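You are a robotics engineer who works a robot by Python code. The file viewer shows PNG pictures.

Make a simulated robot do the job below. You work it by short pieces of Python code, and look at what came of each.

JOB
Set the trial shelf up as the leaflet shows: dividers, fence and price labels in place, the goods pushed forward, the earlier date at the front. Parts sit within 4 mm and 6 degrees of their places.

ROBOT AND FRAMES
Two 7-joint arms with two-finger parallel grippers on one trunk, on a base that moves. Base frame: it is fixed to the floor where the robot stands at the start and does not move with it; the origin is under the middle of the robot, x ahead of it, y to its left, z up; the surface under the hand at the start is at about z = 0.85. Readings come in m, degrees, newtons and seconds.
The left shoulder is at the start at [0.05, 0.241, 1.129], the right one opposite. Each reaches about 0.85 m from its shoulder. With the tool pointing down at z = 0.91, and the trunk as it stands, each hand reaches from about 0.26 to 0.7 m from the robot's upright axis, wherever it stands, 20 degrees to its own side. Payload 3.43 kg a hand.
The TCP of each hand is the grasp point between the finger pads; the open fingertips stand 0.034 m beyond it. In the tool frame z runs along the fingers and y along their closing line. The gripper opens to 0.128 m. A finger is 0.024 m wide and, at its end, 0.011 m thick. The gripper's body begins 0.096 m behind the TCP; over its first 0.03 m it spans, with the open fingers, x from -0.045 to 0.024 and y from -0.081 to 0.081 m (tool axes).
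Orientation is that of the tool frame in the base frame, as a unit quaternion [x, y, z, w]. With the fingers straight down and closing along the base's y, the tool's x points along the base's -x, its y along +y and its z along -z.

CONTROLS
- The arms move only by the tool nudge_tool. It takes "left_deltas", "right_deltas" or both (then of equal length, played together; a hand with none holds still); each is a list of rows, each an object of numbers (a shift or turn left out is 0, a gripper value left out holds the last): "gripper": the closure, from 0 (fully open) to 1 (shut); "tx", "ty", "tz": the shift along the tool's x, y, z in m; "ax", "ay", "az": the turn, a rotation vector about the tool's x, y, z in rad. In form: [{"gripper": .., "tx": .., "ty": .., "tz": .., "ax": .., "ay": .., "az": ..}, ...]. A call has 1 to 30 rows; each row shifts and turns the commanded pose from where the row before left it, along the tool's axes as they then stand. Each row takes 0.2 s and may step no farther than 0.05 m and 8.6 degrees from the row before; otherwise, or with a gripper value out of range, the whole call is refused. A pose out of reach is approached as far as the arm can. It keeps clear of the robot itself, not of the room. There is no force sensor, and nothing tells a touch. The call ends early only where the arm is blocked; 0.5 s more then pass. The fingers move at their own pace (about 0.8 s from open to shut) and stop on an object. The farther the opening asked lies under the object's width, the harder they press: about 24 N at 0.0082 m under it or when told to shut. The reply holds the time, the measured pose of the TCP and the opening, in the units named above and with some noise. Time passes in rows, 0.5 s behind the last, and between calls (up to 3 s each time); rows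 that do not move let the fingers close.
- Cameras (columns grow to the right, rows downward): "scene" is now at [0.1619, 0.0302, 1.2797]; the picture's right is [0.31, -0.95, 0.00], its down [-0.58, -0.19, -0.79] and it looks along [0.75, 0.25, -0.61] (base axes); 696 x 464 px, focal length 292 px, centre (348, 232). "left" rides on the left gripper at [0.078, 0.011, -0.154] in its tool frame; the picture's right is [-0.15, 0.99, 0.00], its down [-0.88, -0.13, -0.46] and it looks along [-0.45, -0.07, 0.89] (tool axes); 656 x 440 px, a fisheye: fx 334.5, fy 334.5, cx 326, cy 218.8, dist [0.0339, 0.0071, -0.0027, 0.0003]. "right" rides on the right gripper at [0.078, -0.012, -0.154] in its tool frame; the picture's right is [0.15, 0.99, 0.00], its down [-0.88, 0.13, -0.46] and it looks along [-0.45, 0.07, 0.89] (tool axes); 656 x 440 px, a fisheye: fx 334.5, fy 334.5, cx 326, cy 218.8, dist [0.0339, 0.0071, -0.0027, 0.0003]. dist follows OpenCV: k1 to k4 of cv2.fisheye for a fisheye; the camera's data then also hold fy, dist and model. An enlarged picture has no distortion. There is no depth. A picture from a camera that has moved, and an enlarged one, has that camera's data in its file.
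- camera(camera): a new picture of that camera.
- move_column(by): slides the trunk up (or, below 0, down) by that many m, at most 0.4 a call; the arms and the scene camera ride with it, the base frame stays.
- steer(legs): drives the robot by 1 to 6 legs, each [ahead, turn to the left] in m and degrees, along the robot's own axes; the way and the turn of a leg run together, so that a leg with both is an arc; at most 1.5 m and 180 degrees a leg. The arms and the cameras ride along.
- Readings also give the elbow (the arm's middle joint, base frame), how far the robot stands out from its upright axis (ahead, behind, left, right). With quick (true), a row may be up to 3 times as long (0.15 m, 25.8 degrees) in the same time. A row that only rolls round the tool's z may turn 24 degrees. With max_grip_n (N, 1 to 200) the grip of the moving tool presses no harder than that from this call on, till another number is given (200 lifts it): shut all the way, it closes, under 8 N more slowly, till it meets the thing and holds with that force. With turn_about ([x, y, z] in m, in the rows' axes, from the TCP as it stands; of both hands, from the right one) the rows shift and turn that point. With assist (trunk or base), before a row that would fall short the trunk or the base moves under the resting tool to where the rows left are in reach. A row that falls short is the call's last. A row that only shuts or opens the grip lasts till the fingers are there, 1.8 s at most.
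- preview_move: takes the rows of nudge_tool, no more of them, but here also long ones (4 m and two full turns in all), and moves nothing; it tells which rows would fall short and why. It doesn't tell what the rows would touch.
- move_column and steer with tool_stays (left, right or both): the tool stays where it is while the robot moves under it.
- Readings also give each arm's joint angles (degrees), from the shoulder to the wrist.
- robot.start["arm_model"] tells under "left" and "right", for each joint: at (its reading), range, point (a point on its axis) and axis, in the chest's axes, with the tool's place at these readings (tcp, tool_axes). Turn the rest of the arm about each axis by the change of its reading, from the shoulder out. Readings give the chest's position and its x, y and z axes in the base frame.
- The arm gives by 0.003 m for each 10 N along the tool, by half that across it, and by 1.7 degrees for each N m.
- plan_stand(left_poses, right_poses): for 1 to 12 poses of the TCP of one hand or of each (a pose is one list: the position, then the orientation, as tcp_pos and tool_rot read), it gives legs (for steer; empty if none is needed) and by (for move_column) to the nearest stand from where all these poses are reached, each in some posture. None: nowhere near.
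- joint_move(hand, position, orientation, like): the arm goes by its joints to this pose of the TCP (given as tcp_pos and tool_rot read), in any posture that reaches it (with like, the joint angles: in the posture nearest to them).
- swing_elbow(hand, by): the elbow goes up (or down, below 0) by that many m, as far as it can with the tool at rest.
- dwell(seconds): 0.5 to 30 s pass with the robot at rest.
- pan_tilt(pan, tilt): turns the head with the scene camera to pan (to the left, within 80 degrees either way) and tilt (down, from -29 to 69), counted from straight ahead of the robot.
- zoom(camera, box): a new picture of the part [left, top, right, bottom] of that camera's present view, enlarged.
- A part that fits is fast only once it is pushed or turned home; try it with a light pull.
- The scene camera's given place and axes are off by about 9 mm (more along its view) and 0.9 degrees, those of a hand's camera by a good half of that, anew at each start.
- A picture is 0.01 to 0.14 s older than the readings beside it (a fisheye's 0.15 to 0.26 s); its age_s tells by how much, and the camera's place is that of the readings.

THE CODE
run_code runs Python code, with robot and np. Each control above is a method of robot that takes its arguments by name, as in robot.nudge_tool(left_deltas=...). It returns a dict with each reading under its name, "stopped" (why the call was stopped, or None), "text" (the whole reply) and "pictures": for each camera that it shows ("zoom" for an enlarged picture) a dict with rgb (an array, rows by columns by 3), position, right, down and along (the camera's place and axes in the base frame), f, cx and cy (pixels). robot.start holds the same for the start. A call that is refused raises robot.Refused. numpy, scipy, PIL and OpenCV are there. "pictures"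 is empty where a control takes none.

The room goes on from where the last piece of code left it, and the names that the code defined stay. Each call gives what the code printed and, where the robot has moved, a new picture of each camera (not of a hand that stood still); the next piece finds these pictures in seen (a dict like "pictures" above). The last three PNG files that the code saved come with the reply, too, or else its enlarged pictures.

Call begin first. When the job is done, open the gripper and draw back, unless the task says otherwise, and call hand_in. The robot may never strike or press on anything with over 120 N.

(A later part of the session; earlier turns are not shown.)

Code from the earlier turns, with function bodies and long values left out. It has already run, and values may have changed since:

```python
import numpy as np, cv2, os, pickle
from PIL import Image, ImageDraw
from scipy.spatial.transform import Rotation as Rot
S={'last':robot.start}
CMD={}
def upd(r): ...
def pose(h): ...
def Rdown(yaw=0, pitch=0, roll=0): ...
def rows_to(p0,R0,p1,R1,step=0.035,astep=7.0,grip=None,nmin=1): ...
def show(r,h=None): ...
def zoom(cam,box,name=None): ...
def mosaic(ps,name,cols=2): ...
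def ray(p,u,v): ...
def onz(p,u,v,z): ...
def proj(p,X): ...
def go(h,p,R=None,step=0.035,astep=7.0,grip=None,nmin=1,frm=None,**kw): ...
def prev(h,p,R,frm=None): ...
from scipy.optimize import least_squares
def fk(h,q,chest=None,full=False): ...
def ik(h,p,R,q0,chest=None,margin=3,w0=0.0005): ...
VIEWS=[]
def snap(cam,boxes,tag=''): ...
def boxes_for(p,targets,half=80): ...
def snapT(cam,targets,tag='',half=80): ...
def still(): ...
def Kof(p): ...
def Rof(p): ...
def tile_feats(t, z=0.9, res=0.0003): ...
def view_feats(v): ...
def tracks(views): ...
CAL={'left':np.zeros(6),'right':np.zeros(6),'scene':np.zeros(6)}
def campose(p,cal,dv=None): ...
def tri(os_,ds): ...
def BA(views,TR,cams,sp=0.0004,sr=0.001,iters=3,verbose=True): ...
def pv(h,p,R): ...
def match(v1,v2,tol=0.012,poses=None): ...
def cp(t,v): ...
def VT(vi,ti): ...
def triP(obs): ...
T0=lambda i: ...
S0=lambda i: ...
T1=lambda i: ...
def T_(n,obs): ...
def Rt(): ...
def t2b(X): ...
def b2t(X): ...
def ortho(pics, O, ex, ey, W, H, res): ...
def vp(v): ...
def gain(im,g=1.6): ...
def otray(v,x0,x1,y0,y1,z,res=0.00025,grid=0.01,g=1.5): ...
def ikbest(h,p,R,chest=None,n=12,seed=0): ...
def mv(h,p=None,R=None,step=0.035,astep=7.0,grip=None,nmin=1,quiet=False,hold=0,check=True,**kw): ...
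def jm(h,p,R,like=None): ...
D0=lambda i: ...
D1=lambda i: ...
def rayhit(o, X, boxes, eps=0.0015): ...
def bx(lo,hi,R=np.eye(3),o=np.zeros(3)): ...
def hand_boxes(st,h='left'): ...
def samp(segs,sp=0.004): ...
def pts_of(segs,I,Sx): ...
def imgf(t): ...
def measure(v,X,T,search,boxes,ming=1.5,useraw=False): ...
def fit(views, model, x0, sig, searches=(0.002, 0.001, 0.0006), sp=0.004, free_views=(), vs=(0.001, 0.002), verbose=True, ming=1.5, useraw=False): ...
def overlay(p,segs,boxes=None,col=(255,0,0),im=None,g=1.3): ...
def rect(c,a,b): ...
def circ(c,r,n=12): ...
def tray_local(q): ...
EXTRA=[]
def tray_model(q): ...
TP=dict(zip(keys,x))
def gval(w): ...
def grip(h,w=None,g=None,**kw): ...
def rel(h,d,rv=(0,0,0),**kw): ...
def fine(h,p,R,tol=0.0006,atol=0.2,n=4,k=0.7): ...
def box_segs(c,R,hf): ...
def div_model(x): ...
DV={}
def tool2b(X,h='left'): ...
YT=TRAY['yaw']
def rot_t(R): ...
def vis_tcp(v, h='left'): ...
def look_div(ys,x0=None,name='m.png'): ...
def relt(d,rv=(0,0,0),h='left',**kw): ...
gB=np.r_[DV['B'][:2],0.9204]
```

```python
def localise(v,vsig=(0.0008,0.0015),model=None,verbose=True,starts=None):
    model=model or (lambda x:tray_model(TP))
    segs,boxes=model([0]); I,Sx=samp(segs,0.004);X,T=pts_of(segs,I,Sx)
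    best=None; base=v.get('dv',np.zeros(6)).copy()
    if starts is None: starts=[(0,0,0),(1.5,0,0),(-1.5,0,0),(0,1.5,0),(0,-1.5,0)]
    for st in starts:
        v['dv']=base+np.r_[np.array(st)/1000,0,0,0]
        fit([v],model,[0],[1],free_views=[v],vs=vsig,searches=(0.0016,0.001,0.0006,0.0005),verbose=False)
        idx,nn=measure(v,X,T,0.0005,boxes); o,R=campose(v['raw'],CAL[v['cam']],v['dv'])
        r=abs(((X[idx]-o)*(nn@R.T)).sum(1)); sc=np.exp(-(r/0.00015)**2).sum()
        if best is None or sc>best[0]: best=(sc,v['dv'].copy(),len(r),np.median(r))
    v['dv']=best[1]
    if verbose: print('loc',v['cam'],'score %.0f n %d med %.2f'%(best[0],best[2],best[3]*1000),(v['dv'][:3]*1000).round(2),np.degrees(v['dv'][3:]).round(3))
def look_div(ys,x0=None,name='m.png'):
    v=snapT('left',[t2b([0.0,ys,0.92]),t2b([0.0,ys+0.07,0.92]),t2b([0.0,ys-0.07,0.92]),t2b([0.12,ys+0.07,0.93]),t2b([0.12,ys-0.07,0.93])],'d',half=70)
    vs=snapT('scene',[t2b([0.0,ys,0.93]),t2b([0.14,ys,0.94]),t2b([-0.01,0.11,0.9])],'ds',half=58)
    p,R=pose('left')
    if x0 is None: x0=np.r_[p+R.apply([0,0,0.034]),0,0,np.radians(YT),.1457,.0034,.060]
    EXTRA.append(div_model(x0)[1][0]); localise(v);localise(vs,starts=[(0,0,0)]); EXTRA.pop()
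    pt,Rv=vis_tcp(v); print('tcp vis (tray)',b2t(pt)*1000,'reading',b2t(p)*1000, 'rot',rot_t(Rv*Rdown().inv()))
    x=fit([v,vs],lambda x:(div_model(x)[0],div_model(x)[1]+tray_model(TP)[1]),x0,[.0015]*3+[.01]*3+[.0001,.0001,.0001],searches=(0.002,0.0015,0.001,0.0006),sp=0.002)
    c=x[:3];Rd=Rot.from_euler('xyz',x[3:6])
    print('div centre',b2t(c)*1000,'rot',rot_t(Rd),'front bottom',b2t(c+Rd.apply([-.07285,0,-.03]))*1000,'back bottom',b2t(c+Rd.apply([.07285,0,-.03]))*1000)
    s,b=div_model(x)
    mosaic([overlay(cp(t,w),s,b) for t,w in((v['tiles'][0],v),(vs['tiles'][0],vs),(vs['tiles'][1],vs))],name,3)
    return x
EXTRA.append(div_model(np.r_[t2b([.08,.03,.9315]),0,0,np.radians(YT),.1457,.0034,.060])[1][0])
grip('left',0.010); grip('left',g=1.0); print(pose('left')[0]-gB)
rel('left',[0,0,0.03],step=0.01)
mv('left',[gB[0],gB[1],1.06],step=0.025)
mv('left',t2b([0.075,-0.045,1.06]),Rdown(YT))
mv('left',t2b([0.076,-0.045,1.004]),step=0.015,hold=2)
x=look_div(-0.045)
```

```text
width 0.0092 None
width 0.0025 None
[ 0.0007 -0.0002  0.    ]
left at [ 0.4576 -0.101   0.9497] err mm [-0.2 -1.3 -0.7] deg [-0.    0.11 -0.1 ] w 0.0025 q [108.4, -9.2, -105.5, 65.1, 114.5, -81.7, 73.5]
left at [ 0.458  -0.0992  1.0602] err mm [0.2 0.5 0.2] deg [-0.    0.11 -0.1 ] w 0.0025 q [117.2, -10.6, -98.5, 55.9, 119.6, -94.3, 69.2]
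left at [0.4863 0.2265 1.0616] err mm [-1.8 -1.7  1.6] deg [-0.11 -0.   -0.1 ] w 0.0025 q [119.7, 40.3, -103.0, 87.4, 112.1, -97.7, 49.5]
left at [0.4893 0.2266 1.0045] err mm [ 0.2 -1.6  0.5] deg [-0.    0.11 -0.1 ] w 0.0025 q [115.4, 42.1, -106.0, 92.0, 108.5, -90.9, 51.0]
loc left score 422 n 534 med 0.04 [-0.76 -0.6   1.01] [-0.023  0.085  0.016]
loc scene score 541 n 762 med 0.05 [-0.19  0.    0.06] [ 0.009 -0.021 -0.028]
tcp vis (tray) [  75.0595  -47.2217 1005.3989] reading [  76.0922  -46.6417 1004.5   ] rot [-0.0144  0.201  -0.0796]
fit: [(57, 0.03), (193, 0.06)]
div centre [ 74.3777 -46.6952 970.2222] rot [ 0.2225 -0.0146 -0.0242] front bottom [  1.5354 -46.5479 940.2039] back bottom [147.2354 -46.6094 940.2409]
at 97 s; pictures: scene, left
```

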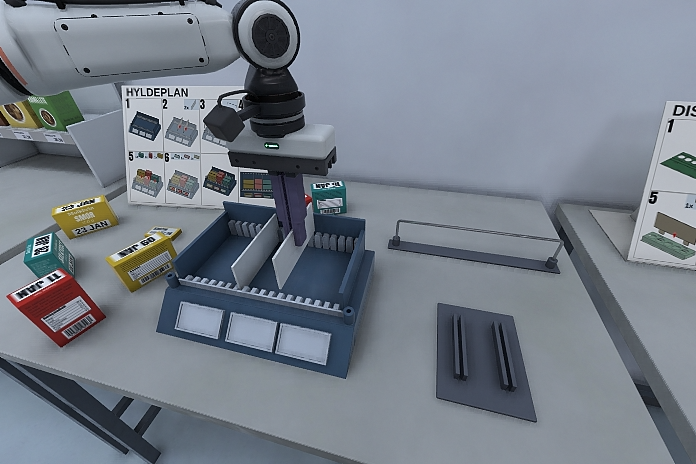

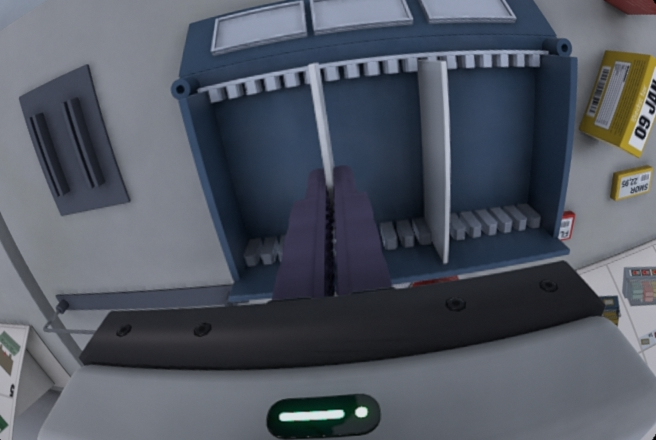

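```python
relt([5.6,1.0,-3],step=0.004)
print(b2t(pose('left')[0])*1000)
relt([0,0,-18],step=0.005,hold=1)
x=look_div(-0.045)
```

```text
left at [0.4942 0.2293 1.0007] err mm [-0.4 -0.3 -0.3] deg [-0.    0.11 -0.1 ] w 0.0025 q [114.7, 41.7, -106.1, 90.5, 108.2, -90.8, 49.9]
[  81.154   -44.2588 1000.7   ]
left at [0.4951 0.2279 0.9835] err mm [ 0.5 -1.7  0.5] deg [ 0.11  0.12 -0.1 ] w 0.0025 q [112.9, 41.9, -106.5, 91.5, 106.8, -88.9, 50.5]
loc left score 340 n 421 med 0.04 [-0.02 -0.63  2.86] [ 0.034 -0.108  0.004]
loc scene score 538 n 759 med 0.05 [-0.27  0.01  0.05] [ 0.007 -0.017 -0.031]
tcp vis (tray) [ 82.2151 -46.2562 986.5017] reading [ 81.9631 -45.7132 983.5   ] rot [ 0.145   0.0007 -0.0912]
fit: [(57, 0.04), (189, 0.05)]
div centre [ 81.1081 -45.6711 949.9318] rot [ 0.3041 -0.0438  0.0885] front bottom [  8.281  -45.6242 919.8762] back bottom [153.9808 -45.3996 919.9882]
at 99 s; pictures: scene, left
```

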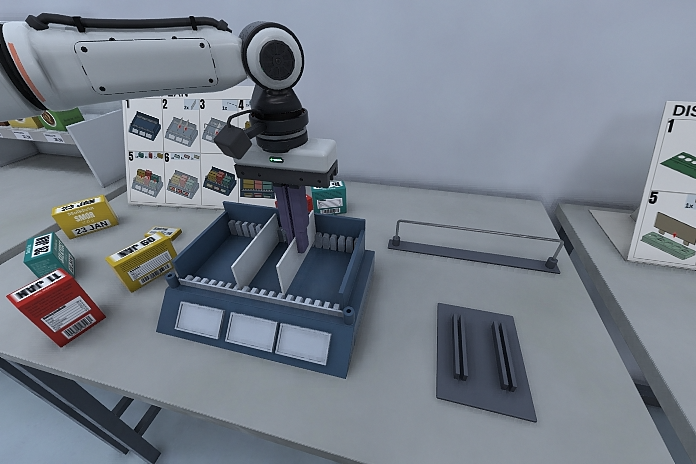

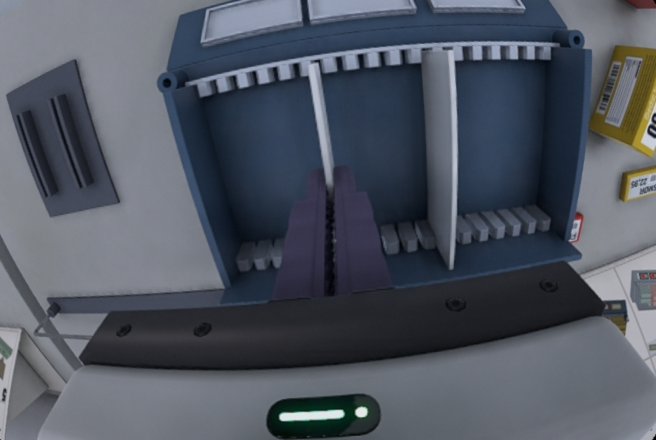

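```python
relt([-0.5,0.8,-8],step=0.003)
relt([0,0,-7],step=0.003)
relt([0,0,-4],step=0.002)
relt([0,0,-4],step=0.002); still()
x=look_div(-0.045)
if abs(b2t(x[:3])[2]-0.9315)<0.0015:
    relt([0,0,3.5],step=0.003)
    grip('left',0.03)
    relt([0,0,95],step=0.02,hold=3)
    x=look_div(-0.045,np.r_[t2b([.08,-.045,.9315]),0,0,np.radians(YT),.1457,.0034,.060])
```

```text
left at [0.4944 0.2299 0.9748] err mm [ 0.3 -0.5 -0.2] deg [-0.    0.11 -0.1 ] w 0.0025 q [112.0, 42.3, -106.7, 92.0, 106.0, -88.0, 50.5]
left at [0.4932 0.2293 0.9673] err mm [-0.9 -1.1 -0.7] deg [-0.    0.11 -0.1 ] w 0.0025 q [112.5, 42.2, -108.4, 92.5, 106.3, -86.6, 50.6]
left at [0.4945 0.2292 0.9656] err mm [ 0.4 -1.2  1.6] deg [-0.    0.11 -0.1 ] w 0.0025 q [112.2, 42.3, -108.4, 92.5, 106.1, -86.3, 50.6]
left at [0.4944 0.2293 0.9655] err mm [ 0.3 -1.1  5.5] deg [-0.11 -0.   -0.1 ] w 0.0025 q [112.0, 42.4, -108.3, 92.5, 106.1, -86.3, 50.5]
loc left score 303 n 377 med 0.04 [ 0.98 -0.69 -0.2 ] [-0.069 -0.085  0.001]
loc scene score 535 n 758 med 0.05 [-0.27 -0.    0.01] [ 0.005 -0.02  -0.03 ]
tcp vis (tray) [ 82.5138 -45.2325 965.4226] reading [ 81.3536 -44.2716 965.5   ] rot [-0.1891 -0.0769 -0.0939]
fit: [(53, 0.08), (171, 0.06)]
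div centre [ 80.7424 -44.6525 931.2598] rot [ 0.0083 -0.12   -0.0628] front bottom [  7.9555 -44.5684 901.1072] back bottom [153.655  -44.728  901.4125]
left at [0.4944 0.2293 0.9656] err mm [ 0.3 -1.1  2.1] deg [-0.11 -0.   -0.1 ] w 0.0025 q [112.0, 42.4, -108.3, 92.5, 106.1, -86.3, 50.5]
width 0.0298 None
left at [0.4937 0.2303 1.0582] err mm [-0.4 -0.1 -0.3] deg [-0.11 -0.   -0.1 ] w 0.0298 q [119.6, 39.8, -103.8, 85.7, 112.0, -97.2, 48.1]
loc left score 450 n 567 med 0.04 [-1.18 -0.16 -0.56] [-0.053 -0.037 -0.002]
loc scene score 544 n 782 med 0.06 [-0.26  0.    0.02] [ 0.01  -0.023 -0.026]
tcp vis (tray) [  79.6277  -43.475  1057.6911] reading [  80.7186  -43.2291 1058.2   ] rot [-0.1694 -0.0301 -0.0972]
fit: [(157, 0.04), (272, 0.03)]
div centre [ 80.4317 -44.7878 931.5662] rot [ 0.1577 -0.0042 -0.0737] front bottom [  7.584  -44.6116 901.5611] back bottom [153.2839 -44.799  901.5715]
at 106 s; pictures: scene, left
```

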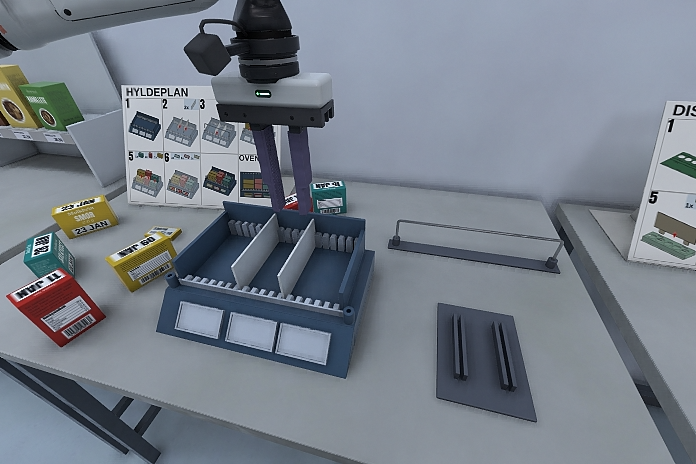

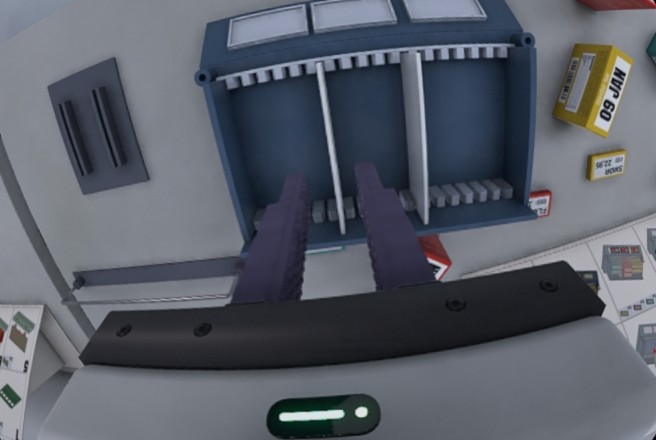

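```python
EXTRA.append(div_model(np.r_[t2b([.08,-.045,.9315]),0,0,np.radians(YT),.1457,.0034,.060])[1][0])
FT=[[0.68,0.085,0.89],[0.70,-0.21,0.89],[0.69,-0.06,0.9],[0.57,0.15,0.93],[0.44,0.15,0.92],[0.66,0.22,0.86],[0.68,0.32,0.92],[0.78,0.28,0.9]]
mv('left',[0.60,0.20,1.07],Rdown(3.65,5),grip=0.0,hold=3)
v=snapT('left',FT+[[0.57,0.35,0.93],[0.6,0.48,0.86]],'F0',half=70); print(v['id'],len(v['tiles'])); F0=v
mv('left',[0.58,0.0,1.05],Rdown(0,15),hold=3)
v=snapT('left',FT,'F1',half=70); print(v['id'],len(v['tiles'])); F1=v
mosaic(F1['tiles'][:3]+F0['tiles'][:1],'m.png')
upd(robot.pan_tilt(pan=0,tilt=69))
Image.fromarray(robot.camera(camera='scene')['pictures']['scene']['rgb']).save('down.png'); dn=robot.camera(camera='scene')['pictures']['scene']
```

```text
left at [0.6006 0.1988 1.0727] err mm [ 0.6 -1.2  2.7] deg [ 0.19 -0.04 -0.2 ] w 0.1279 q [114.6, 21.4, -103.4, 54.0, 107.8, -96.2, 34.8]
36 9
left at [ 0.5794 -0.0024  1.0503] err mm [-0.6 -2.4  0.3] deg [-0.03 -0.06  0.23] w 0.1279 q [115.0, 2.1, -103.4, 59.6, 105.3, -84.1, 55.7]
37 7
at 111 s; pictures: scene, left, m.png, down.png
```

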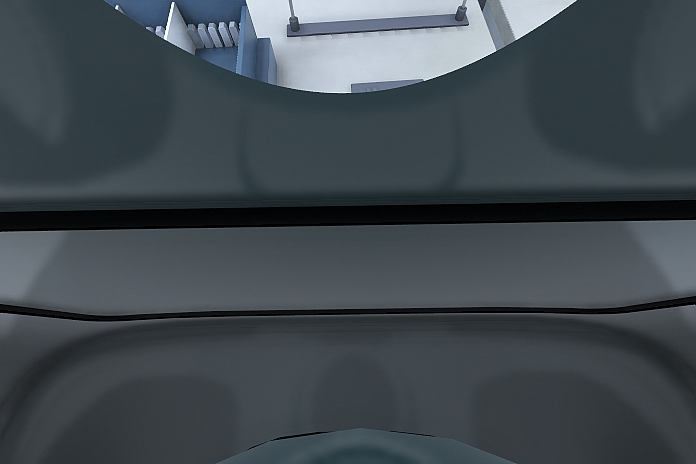

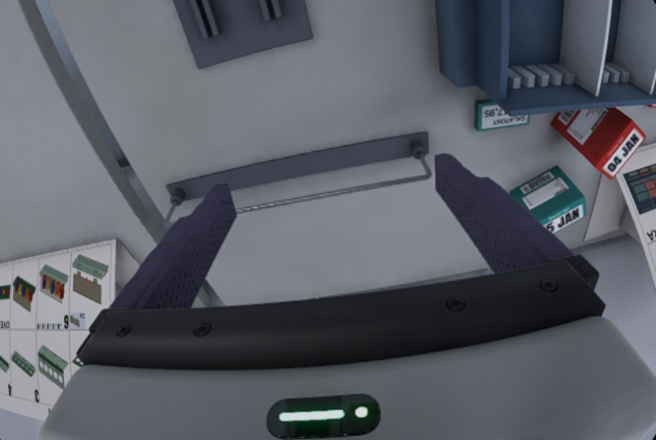

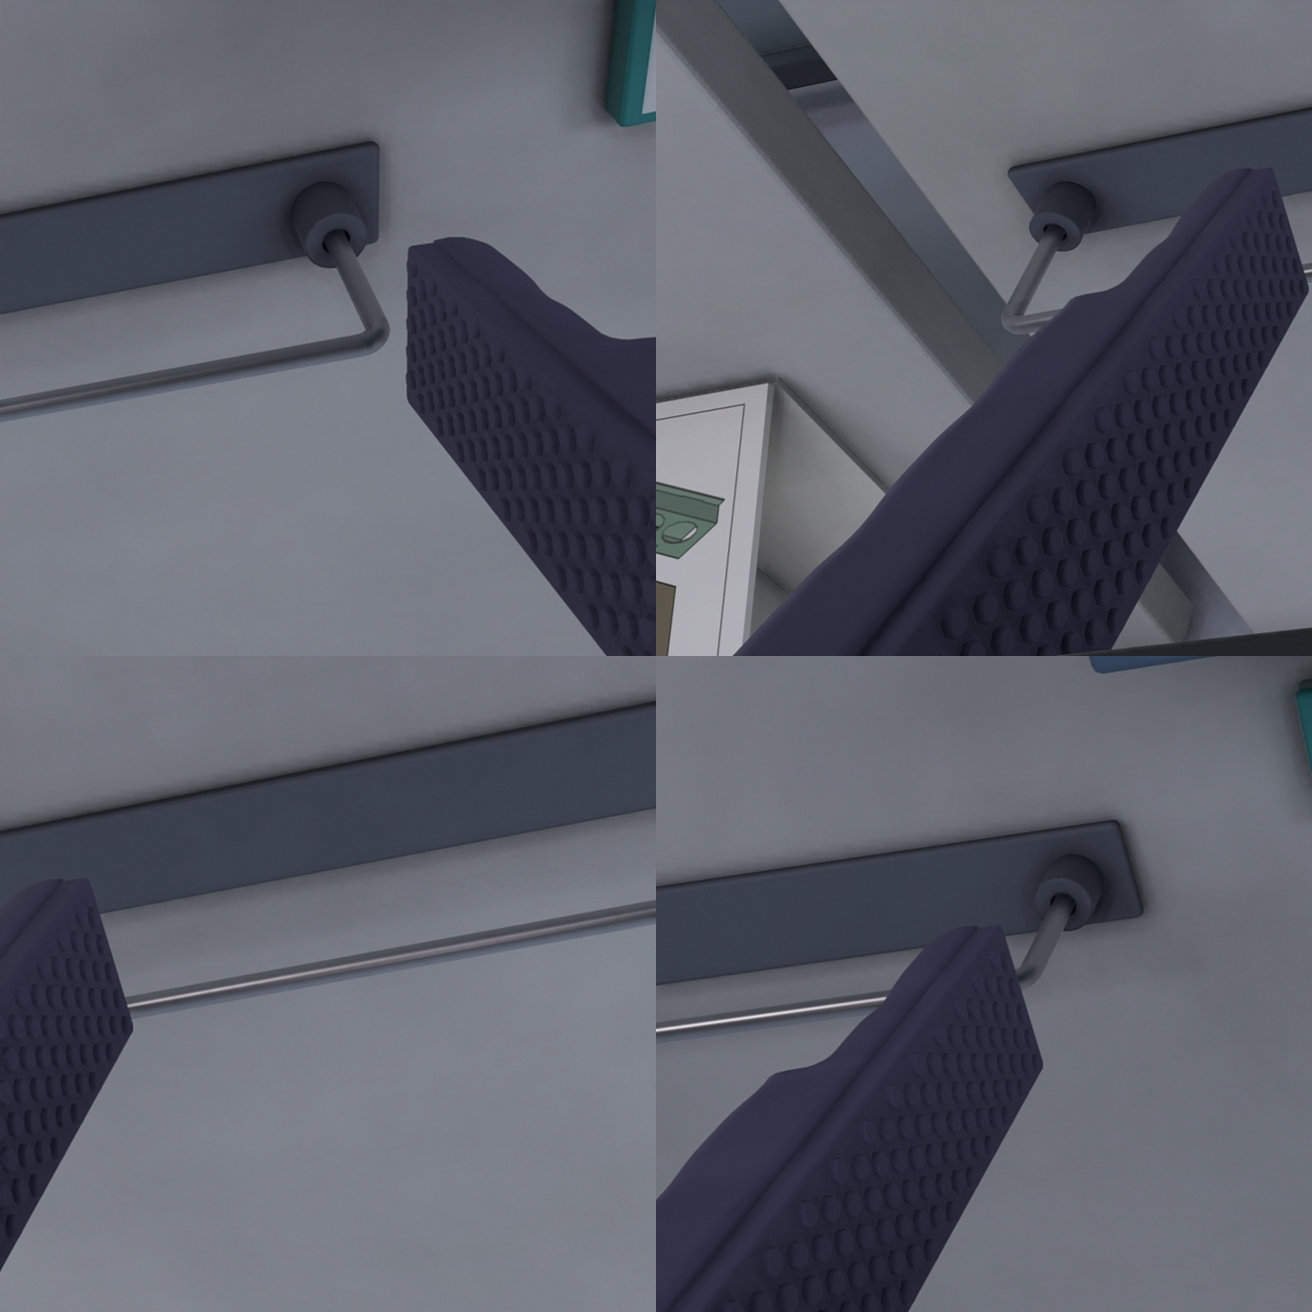

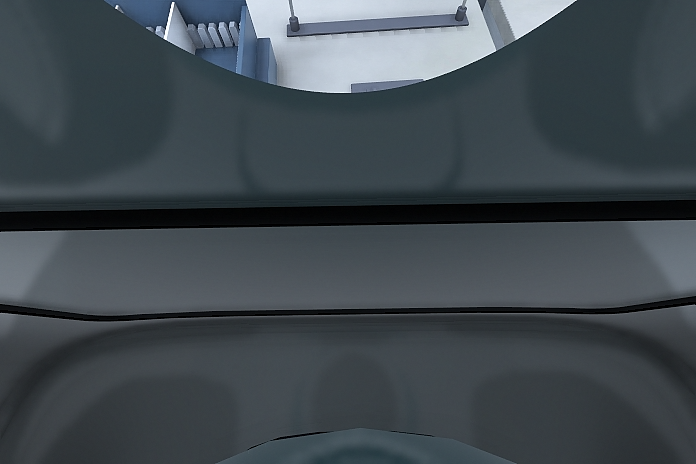

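```python
upd(robot.pan_tilt(pan=18.2,tilt=37.5))
localise(F0);localise(F1)
f0=lambda i:cp(F0['tiles'][i],F0); f1=lambda i:cp(F1['tiles'][i],F1)
T_('hL',[(f1(0),337,240),(f0(0),406,249),(S0(12),338,242)])
T_('hR',[(f1(1),398,231),(S0(13),327,233)])
T_('cL',[(f1(0),379,338),(f0(0),368,323),(S0(12),346,176)])
T_('cR',[(f1(1),358,323),(S0(13),365,164)])
mv('left',[0.42,0.30,1.10],Rdown(0))
mv('left',[0.30,0.45,1.10],Rdown(-90,15),hold=3)
v=snap('left',[[0,0,330,330]],'side'); SV=v
Image.fromarray(v['tiles'][0]['rgb']).save('side.png')
```

```text
loc left score 130 n 208 med 0.08 [-0.76  1.22 -1.42] [0.114 0.086 0.056]
loc left score 71 n 124 med 0.09 [ 0.59 -0.16  1.55] [-0.03   0.078  0.024]
hL [0.6649 0.093  0.8748] [0.84 0.56 0.79]
hR [ 0.6786 -0.2013  0.8804] [0.82 0.82]
cL [0.6656 0.0924 0.9173] [0.63 0.62 0.63]
cR [ 0.6822 -0.2025  0.9195] [0.25 0.25]
left at [0.4196 0.3008 1.0975] err mm [-0.4  0.8 -2.5] deg [ 0.   -0.23 -0.11] w 0.1279 q [128.4, 56.0, -102.2, 98.9, 114.3, -106.1, 43.9]
Traceback (most recent call last):
  File "code36", line 10, in <module>
    mv('left',[0.30,0.45,1.10],Rdown(-90,15),hold=3)
    ~~^^^^^^^^^^^^^^^^^^^^^^^^^^^^^^^^^^^^^^^^^^^^^^
  File "code22", line 11, in mv
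    if 'every row' not in s: raise RuntimeError(s)
                             ^^^^^^^^^^^^^^^^^^^^^
RuntimeError: left hand would fall short: row 10, 11 (row 10: joint 1, 6 at its end (1 is at the shoulder); short by 0.013 m and 6.0 degrees; another posture of the arm reaches the last pose; with assist the robot looks for a place from which the rows are in reach)
at 114 s; pictures: scene, left
```

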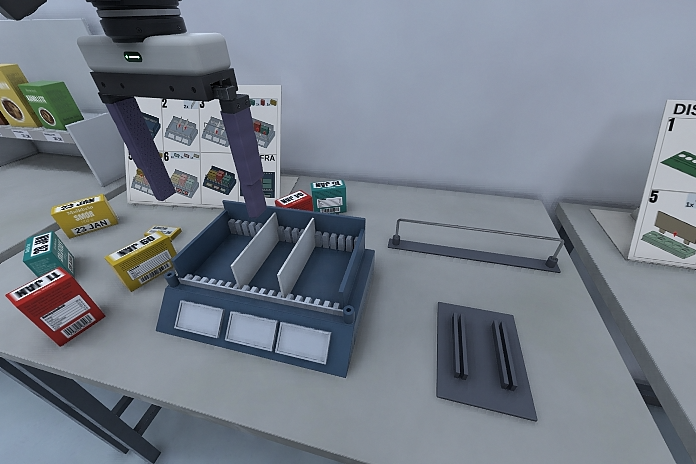

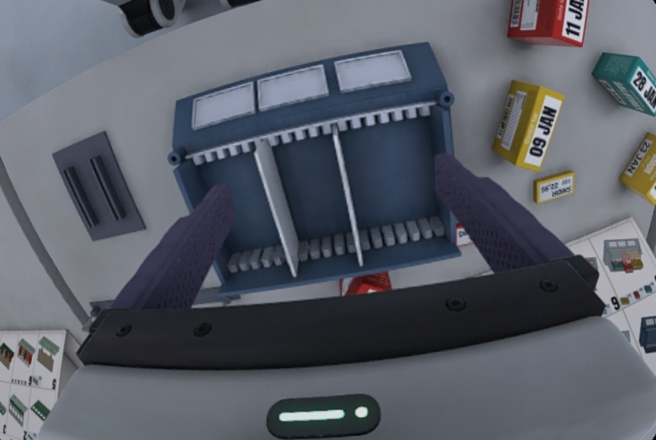

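```python
mv('left',[0.36,0.28,1.06],Rdown(-70,0))
for p,R in [([0.32,0.26,1.05],Rdown(-125,15)),([0.34,0.26,1.05],Rdown(-125,5))]:
    s=pv('left',p,R); print(s)
    if 'every row' in s:
        mv('left',p,R,hold=3); break
SV=snap('left',[],'side')
```

```text
left at [0.3596 0.2792 1.0591] err mm [-0.4 -0.8 -0.9] deg [-0.07 -0.09 -0.21] w 0.1279 q [123.1, 63.2, -95.9, 117.0, 114.3, -104.0, -14.2]
every row is in reach
left at [0.3201 0.2589 1.0491] err mm [ 0.1 -1.1 -0.9] deg [-0.3   0.13 -0.05] w 0.1279 q [115.3, 69.3, -89.6, 118.5, 124.8, -101.5, -69.3]
at 119 s; pictures: scene, left
```

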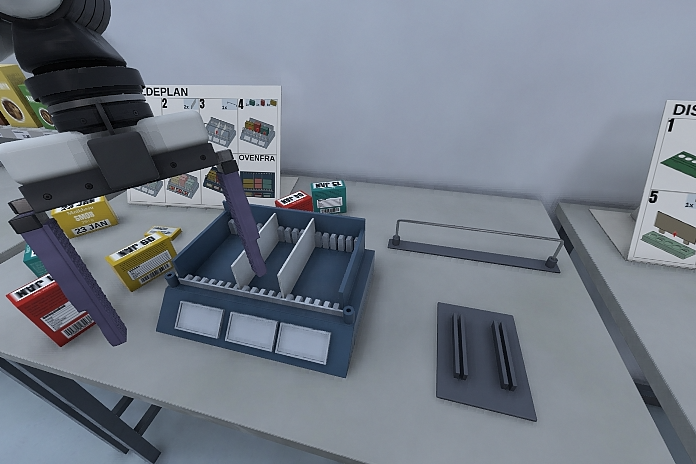

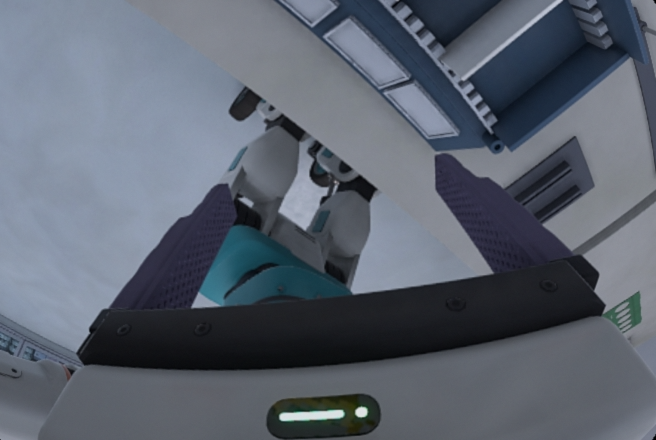

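```python
for p,R in [([0.30,0.20,1.05],Rdown(-110,35)),([0.32,0.20,1.05],Rdown(-110,30)),([0.32,0.22,1.05],Rdown(-110,25))]:
    s=pv('left',p,R); print(s)
    if 'every row' in s:
        mv('left',p,R,hold=3); break
SV2=snap('left',[],'side')
p=cp(SV2['raw'],SV2); im=cv2.resize(p['rgb'],None,fx=2,fy=2,interpolation=cv2.INTER_CUBIC)
for xx,col in ((0.1,(255,0,0)),(0.15,(255,255,0)),(0.2,(0,255,0))):
    for z in np.arange(0.5,1.1,0.05):
        u,w=proj(p,[xx,0,z])[0]*2; cv2.circle(im,(int(u),int(w)),4 if abs(z-.85)<.01 else 2,col,-1)
Image.fromarray(im).save('side.png')
print([onz(S0(1),*uv,0.8515) for uv in [(0,0)]], onz(cp(VIEWS[12]['raw'],VIEWS[12]),250,432,0.8515),onz(cp(VIEWS[12]['raw'],VIEWS[12]),0,354,0.8515))
```

```text
every row is in reach
left at [0.3019 0.1993 1.0489] err mm [ 1.9 -0.7 -1.1] deg [-0.15  0.17  0.15] w 0.1279 q [109.3, 74.6, -88.6, 122.2, 135.5, -85.5, -57.6]
[array([0.5064, 0.3751, 0.8515])] [0.2651 0.1979 0.8515] [0.2391 0.6223 0.8515]
at 121 s; pictures: scene, left, side.png
```

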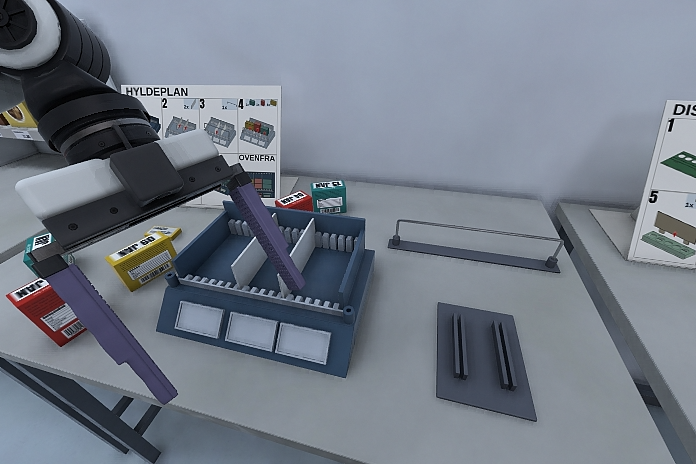

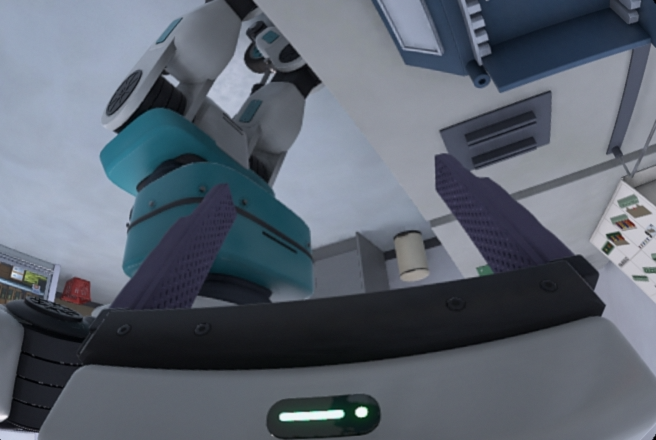

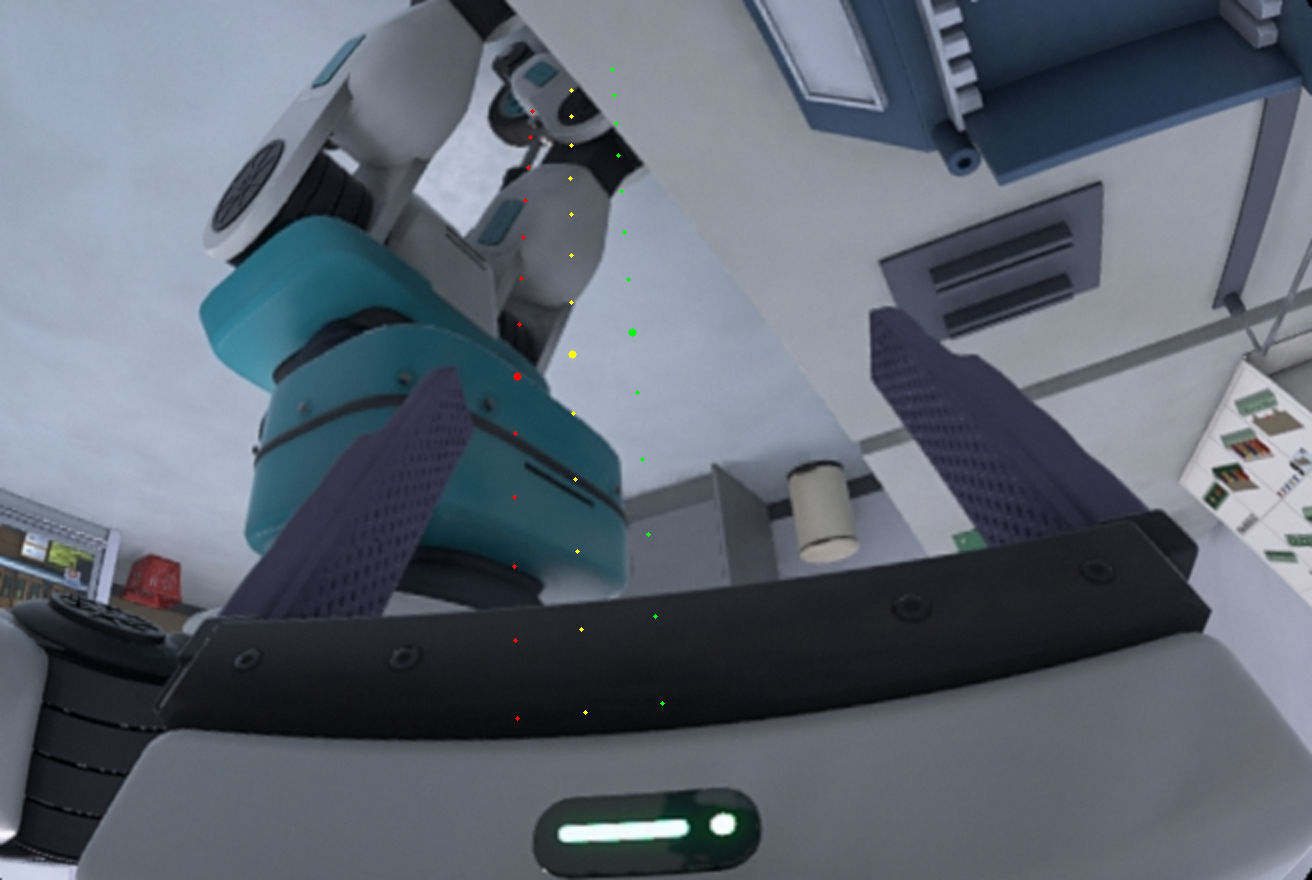

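```python
mv('left',[0.38,0.24,1.08],Rdown(-60,0))
mv('left',[0.38,0.22,1.08],Rdown(0,0))
def drive(legs):
    old=np.array(S['last']['robot x, y, heading']); 
    r=upd(robot.steer(legs=legs)); still(); r2=S['last']
    new=np.array(r2['robot x, y, heading']); dR=Rot.from_euler('z',new[2]-old[2],degrees=True)
    for h in CMD:
        p,R=CMD[h]; CMD[h]=(dR.apply(p-np.r_[old[:2],0])+np.r_[new[:2],0],dR*R)
        print(h,'cmd-meas',(CMD[h][0]-pose(h)[0])*1000)
    print(r['stopped'],r['text'].split('\n')[0],new,r2['chest position'],r2['chest axes'])
    return r
r=drive([[0.09,0]]); print(r['text'])
def check_tray():
    v=snapT('left',[t2b([-0.01,0.11,0.91]),t2b([-0.01,-0.11,0.91]),t2b([-0.01,0,0.91]),t2b([0.15,0.1,0.93]),t2b([0.15,-0.1,0.93])],'c',half=70)
    vs=snapT('scene',[t2b([-0.01,0.11,0.91]),t2b([-0.01,-0.11,0.91]),t2b([0.15,0.1,0.93]),t2b([0.15,-0.1,0.93])],'cs',half=58)
    s,b=tray_model(TP)
    mosaic([overlay(cp(t,w),s,b) for t,w in((v['tiles'][0],v),(v['tiles'][1],v),(vs['tiles'][0],vs),(vs['tiles'][1],vs))],'m.png')
    return v,vs
v,vs=check_tray()
```

```text
left at [0.3804 0.2389 1.0796] err mm [ 0.4 -1.1 -0.4] deg [ 0.26 -0.02  0.25] w 0.1279 q [126.4, 53.3, -98.1, 110.5, 117.7, -102.2, -1.0]
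left at [0.3815 0.2172 1.0777] err mm [ 1.5 -2.8 -2.3] deg [ 0.11  0.   -0.11] w 0.1279 q [131.5, 49.5, -105.2, 110.7, 120.5, -97.0, 59.3]
left cmd-meas [-1.8218 -3.1611  1.2   ]
right cmd-meas [-1.6388 -3.4903 -1.3   ]
None time_s: 126.7 [ 0.0899 -0.0012 -0.1   ] [0.0895, 0.0003, 1.1305] [[1.0, -0.001, 0.0], [0.001, 1.0, 0.0], [0.0, 0.0, 1.0]]
time_s: 126.7
left_tcp_pos: [0.4704, 0.218, 1.0781]
left_tool_rot: [0.001, 1.0, 0.001, 0.0]
left_grip_width: 0.1279
left_joint angles: [131.5, 49.6, -105.1, 110.7, 120.5, -97.1, 59.3]
left_elbow: [0.3051, 0.4647, 1.2642]
right_tcp_pos: [0.4287, -0.4203, 1.1413]
right_tool_rot: [-0.001, 1.0, 0.0, 0.0]
right_grip_width: 0.1278
right_joint angles: [163.7, 70.4, -130.9, 100.4, -63.1, 115.6, -152.3]
right_elbow: [0.1832, -0.5277, 1.2394]
trunk travel left (down, up): [-0.301, 0.1]
robot x, y, heading: [0.0895, -0.0012, -0.1]
stands out: [0.427, 0.28, 0.531, 0.595]
chest position: [0.0904, -0.0008, 1.1301]
chest axes: [[1.0, -0.001, 0.0003], [0.001, 1.0, 0.0], [-0.0003, 0.0, 1.0]]
head pan, tilt: [18.2, 37.5]
at 127 s; pictures: scene, right, left, m.png
```

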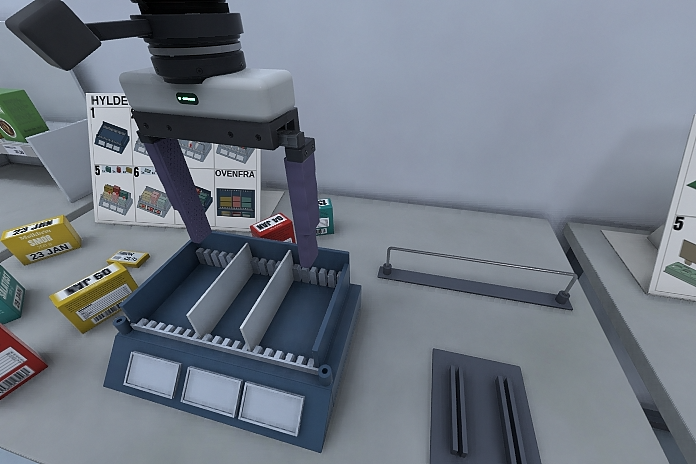

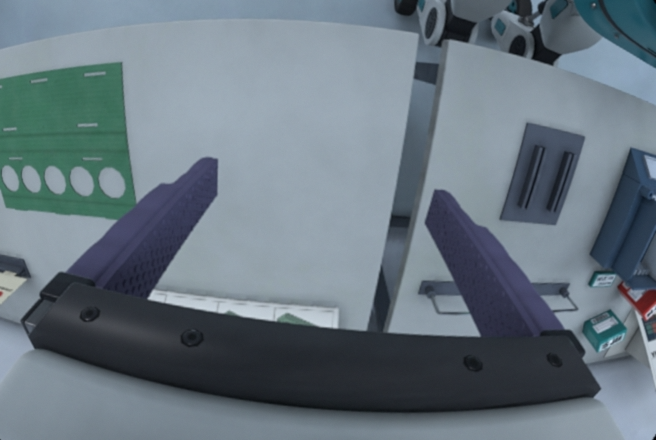

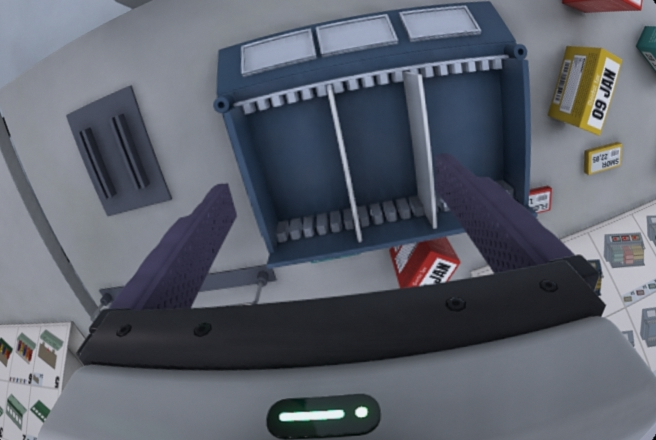

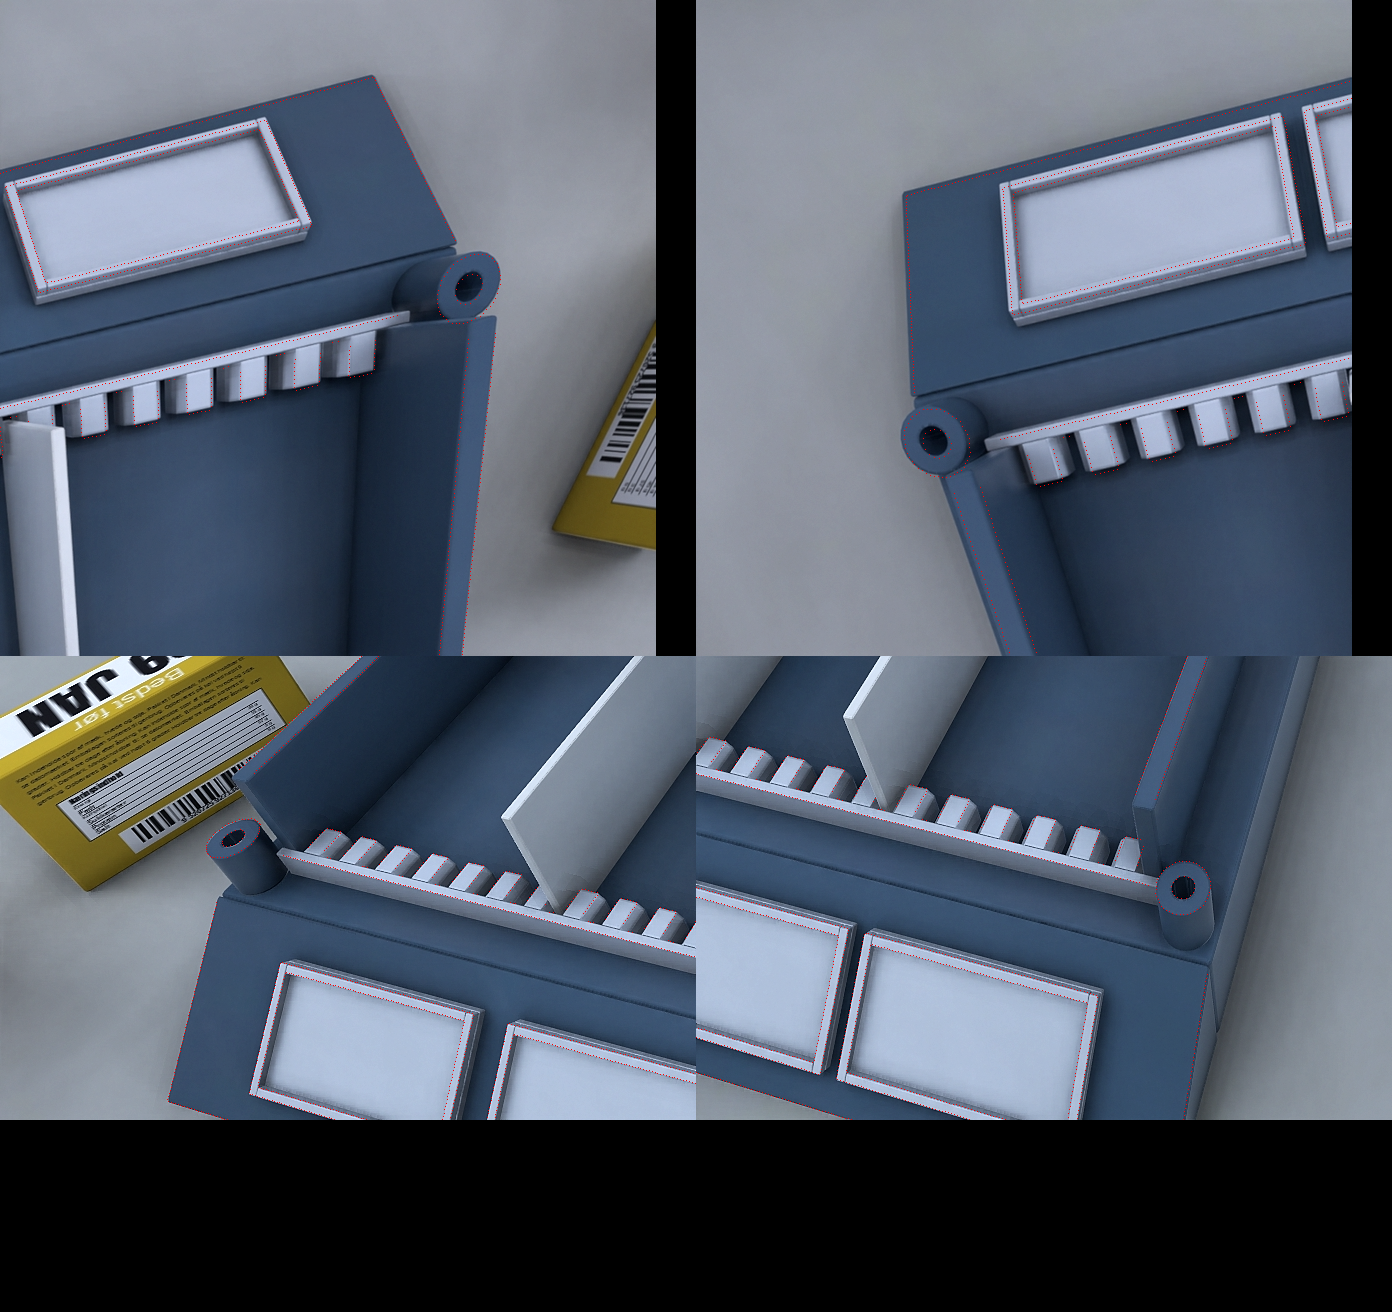

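```python
CMD['left']=(pose('left')[0]+[-0.001,0.002,0.0015],Rdown(0)); CMD['right']=(pose('right')[0],Rdown(0))
def drive(legs):
    off={h:CMD[h][0]-pose(h)[0] for h in CMD}; oldR={h:pose(h)[1] for h in CMD}
    r=upd(robot.steer(legs=legs)); still(); r2=S['last']
    for h in CMD:
        p,R=pose(h); dR=R*oldR[h].inv()
        CMD[h]=(p+dR.apply(off[h])*0.7,Rot.from_euler('z',dR.as_rotvec()[2])*CMD[h][1])
    print(r['stopped'],r['text'].split('\n')[0],r2['robot x, y, heading'],r2['chest position'])
    return r
def fitv(views,model,x0,sig,searches=(0.002,0.001,0.0006),sp=0.003,ming=1.2,verbose=True):
    # as fit, but the model's segments depend on the camera's place: model(x,o)
    x0=np.array(x0,float);sig=np.array(sig,float);x=x0.copy()
    PR=[campose(v['raw'],CAL[v['cam']],v.get('dv')) for v in views]
    for srch in searches:
        M=[]
        for v,(o,R) in zip(views,PR):
            segs,boxes=model(x,o);I,Sx=samp(segs,sp);X,T=pts_of(segs,I,Sx);idx,nn=measure(v,X,T,srch,boxes,ming);M.append((I[idx],Sx[idx],nn@R.T))
        def res(y,sep=False):
            out=[((pts_of(model(y,o)[0],I,Sx)[0]-o)*nn).sum(1) for (o,R),(I,Sx,nn) in zip(PR,M)]
            if sep: return out
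            r=np.concatenate(out)/(srch*0.3); r=np.sign(r)*np.sqrt(np.log1p(r*r))
            return np.r_[r,(y-x0)/sig]
        s=least_squares(res,x,x_scale=sig,max_nfev=25);x=s.x
    if verbose: print('fitv:',[(len(r),round(float(np.median(abs(r)))*1000,2)) if len(r) else 0 for r in res(x,True)])
    fitv.sd=np.sqrt(np.diag(np.linalg.inv(s.jac.T@s.jac)))
    return x
def tube(a,b,r,o):
    a=np.array(a);b=np.array(b);n=np.cross(b-a,(a+b)/2-o);n*=r/np.linalg.norm(n); return [(a+n,b+n),(a-n,b-n)]
def fence_model(x,o,leg=0.036,boxes=()):
    # x: bar centre(3), rotation(3), half span, radius
    c=np.array(x[:3]);R=Rot.from_euler('xyz',x[3:6]).as_matrix();h=x[6];r=x[7];W=lambda *p:c+R@np.array(p)
    s=tube(W(0,-h+.008,0),W(0,h-.008,0),r,o)
    for sg in(1,-1): s+=tube(W(0,sg*h,-.008),W(0,sg*h,-leg),r,o)
    return s,list(boxes)
FT2=[[0.665,0.093,0.9],[0.683,-0.203,0.9],[0.674,-0.055,0.92],[0.67,0.02,0.92],[0.68,-0.13,0.92]]
upd(robot.pan_tilt(pan=10,tilt=40)); still()
FS=snapT('scene',FT2[:3]+[t2b([0.1,-0.11,0.93]),t2b([-0.01,-0.11,0.91]),t2b([-0.01,0.11,0.91])],'FS',half=58); localise(FS)
mv('left',[0.64,0.02,1.03],Rdown(3.65),hold=4)
F2=snapT('left',FT2+[t2b([0.15,-0.11,0.93])],'F2',half=70)
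print(pv('left',[0.672,-0.055,1.0],Rdown(-86.35)))
print(pv('left',[0.672,-0.055,1.0],Rdown(93.65)))
x0=np.r_[0.674,-0.055,0.9185,0,0,np.radians(3.4),0.149,0.0025]
FX=fitv([FS,F0,F1,F2],fence_model,x0,[.003]*3+[.02]*3+[.001,.0005],searches=(0.002,0.0015,0.001,0.0006))
print(FX[:3],np.degrees(FX[3:6]),FX[6:]*1000)
ov=lambda v,i:overlay(cp(v['tiles'][i],v),fence_model(FX,cp(v['raw'],v)['position'])[0])
mosaic([ov(FS,0),ov(FS,1),ov(F2,0),ov(F1,1)],'m.png')
```

```text
loc scene score 447 n 630 med 0.06 [ 0.27 -0.25 -0.15] [ 0.032  0.012 -0.006]
left at [0.6403 0.0189 1.028 ] err mm [ 0.3 -1.1 -2. ] deg [ 0.23  0.12 -0.1 ] w 0.1279 q [112.3, 1.6, -106.0, 52.8, 116.7, -92.3, 52.1]
left hand would fall short: row 9, 10, 11 (row 9: the arm would meet the robot's body; short by 0.003 m and 3.0 degrees; no clear posture reaches the last pose from here; it does with the base 0.1 m ahead and 0.0 to the left; it does with the tool turned by [1.0, -15.0, 0.0] degrees about the base axes; with assist the robot looks for a place from which the rows are in reach)
left hand would fall short: row 9, 10, 11 (row 9: the arm would meet the robot's body; short by 0.005 m and 5.0 degrees; no clear posture reaches the last pose from here; it does with the base 0.1 m ahead and 0.0 to the left; it does with the tool turned by [1.0, -15.0, 0.0] degrees about the base axes; with assist the robot looks for a place from which the rows are in reach)
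fitv: [(215, 0.17), (154, 0.29), (143, 0.24), (145, 0.24)]
[ 0.6742 -0.0553  0.9185] [-0.4315 -1.9356  3.2315] [149.542    1.8012]
at 131 s; pictures: scene, left, m.png
```

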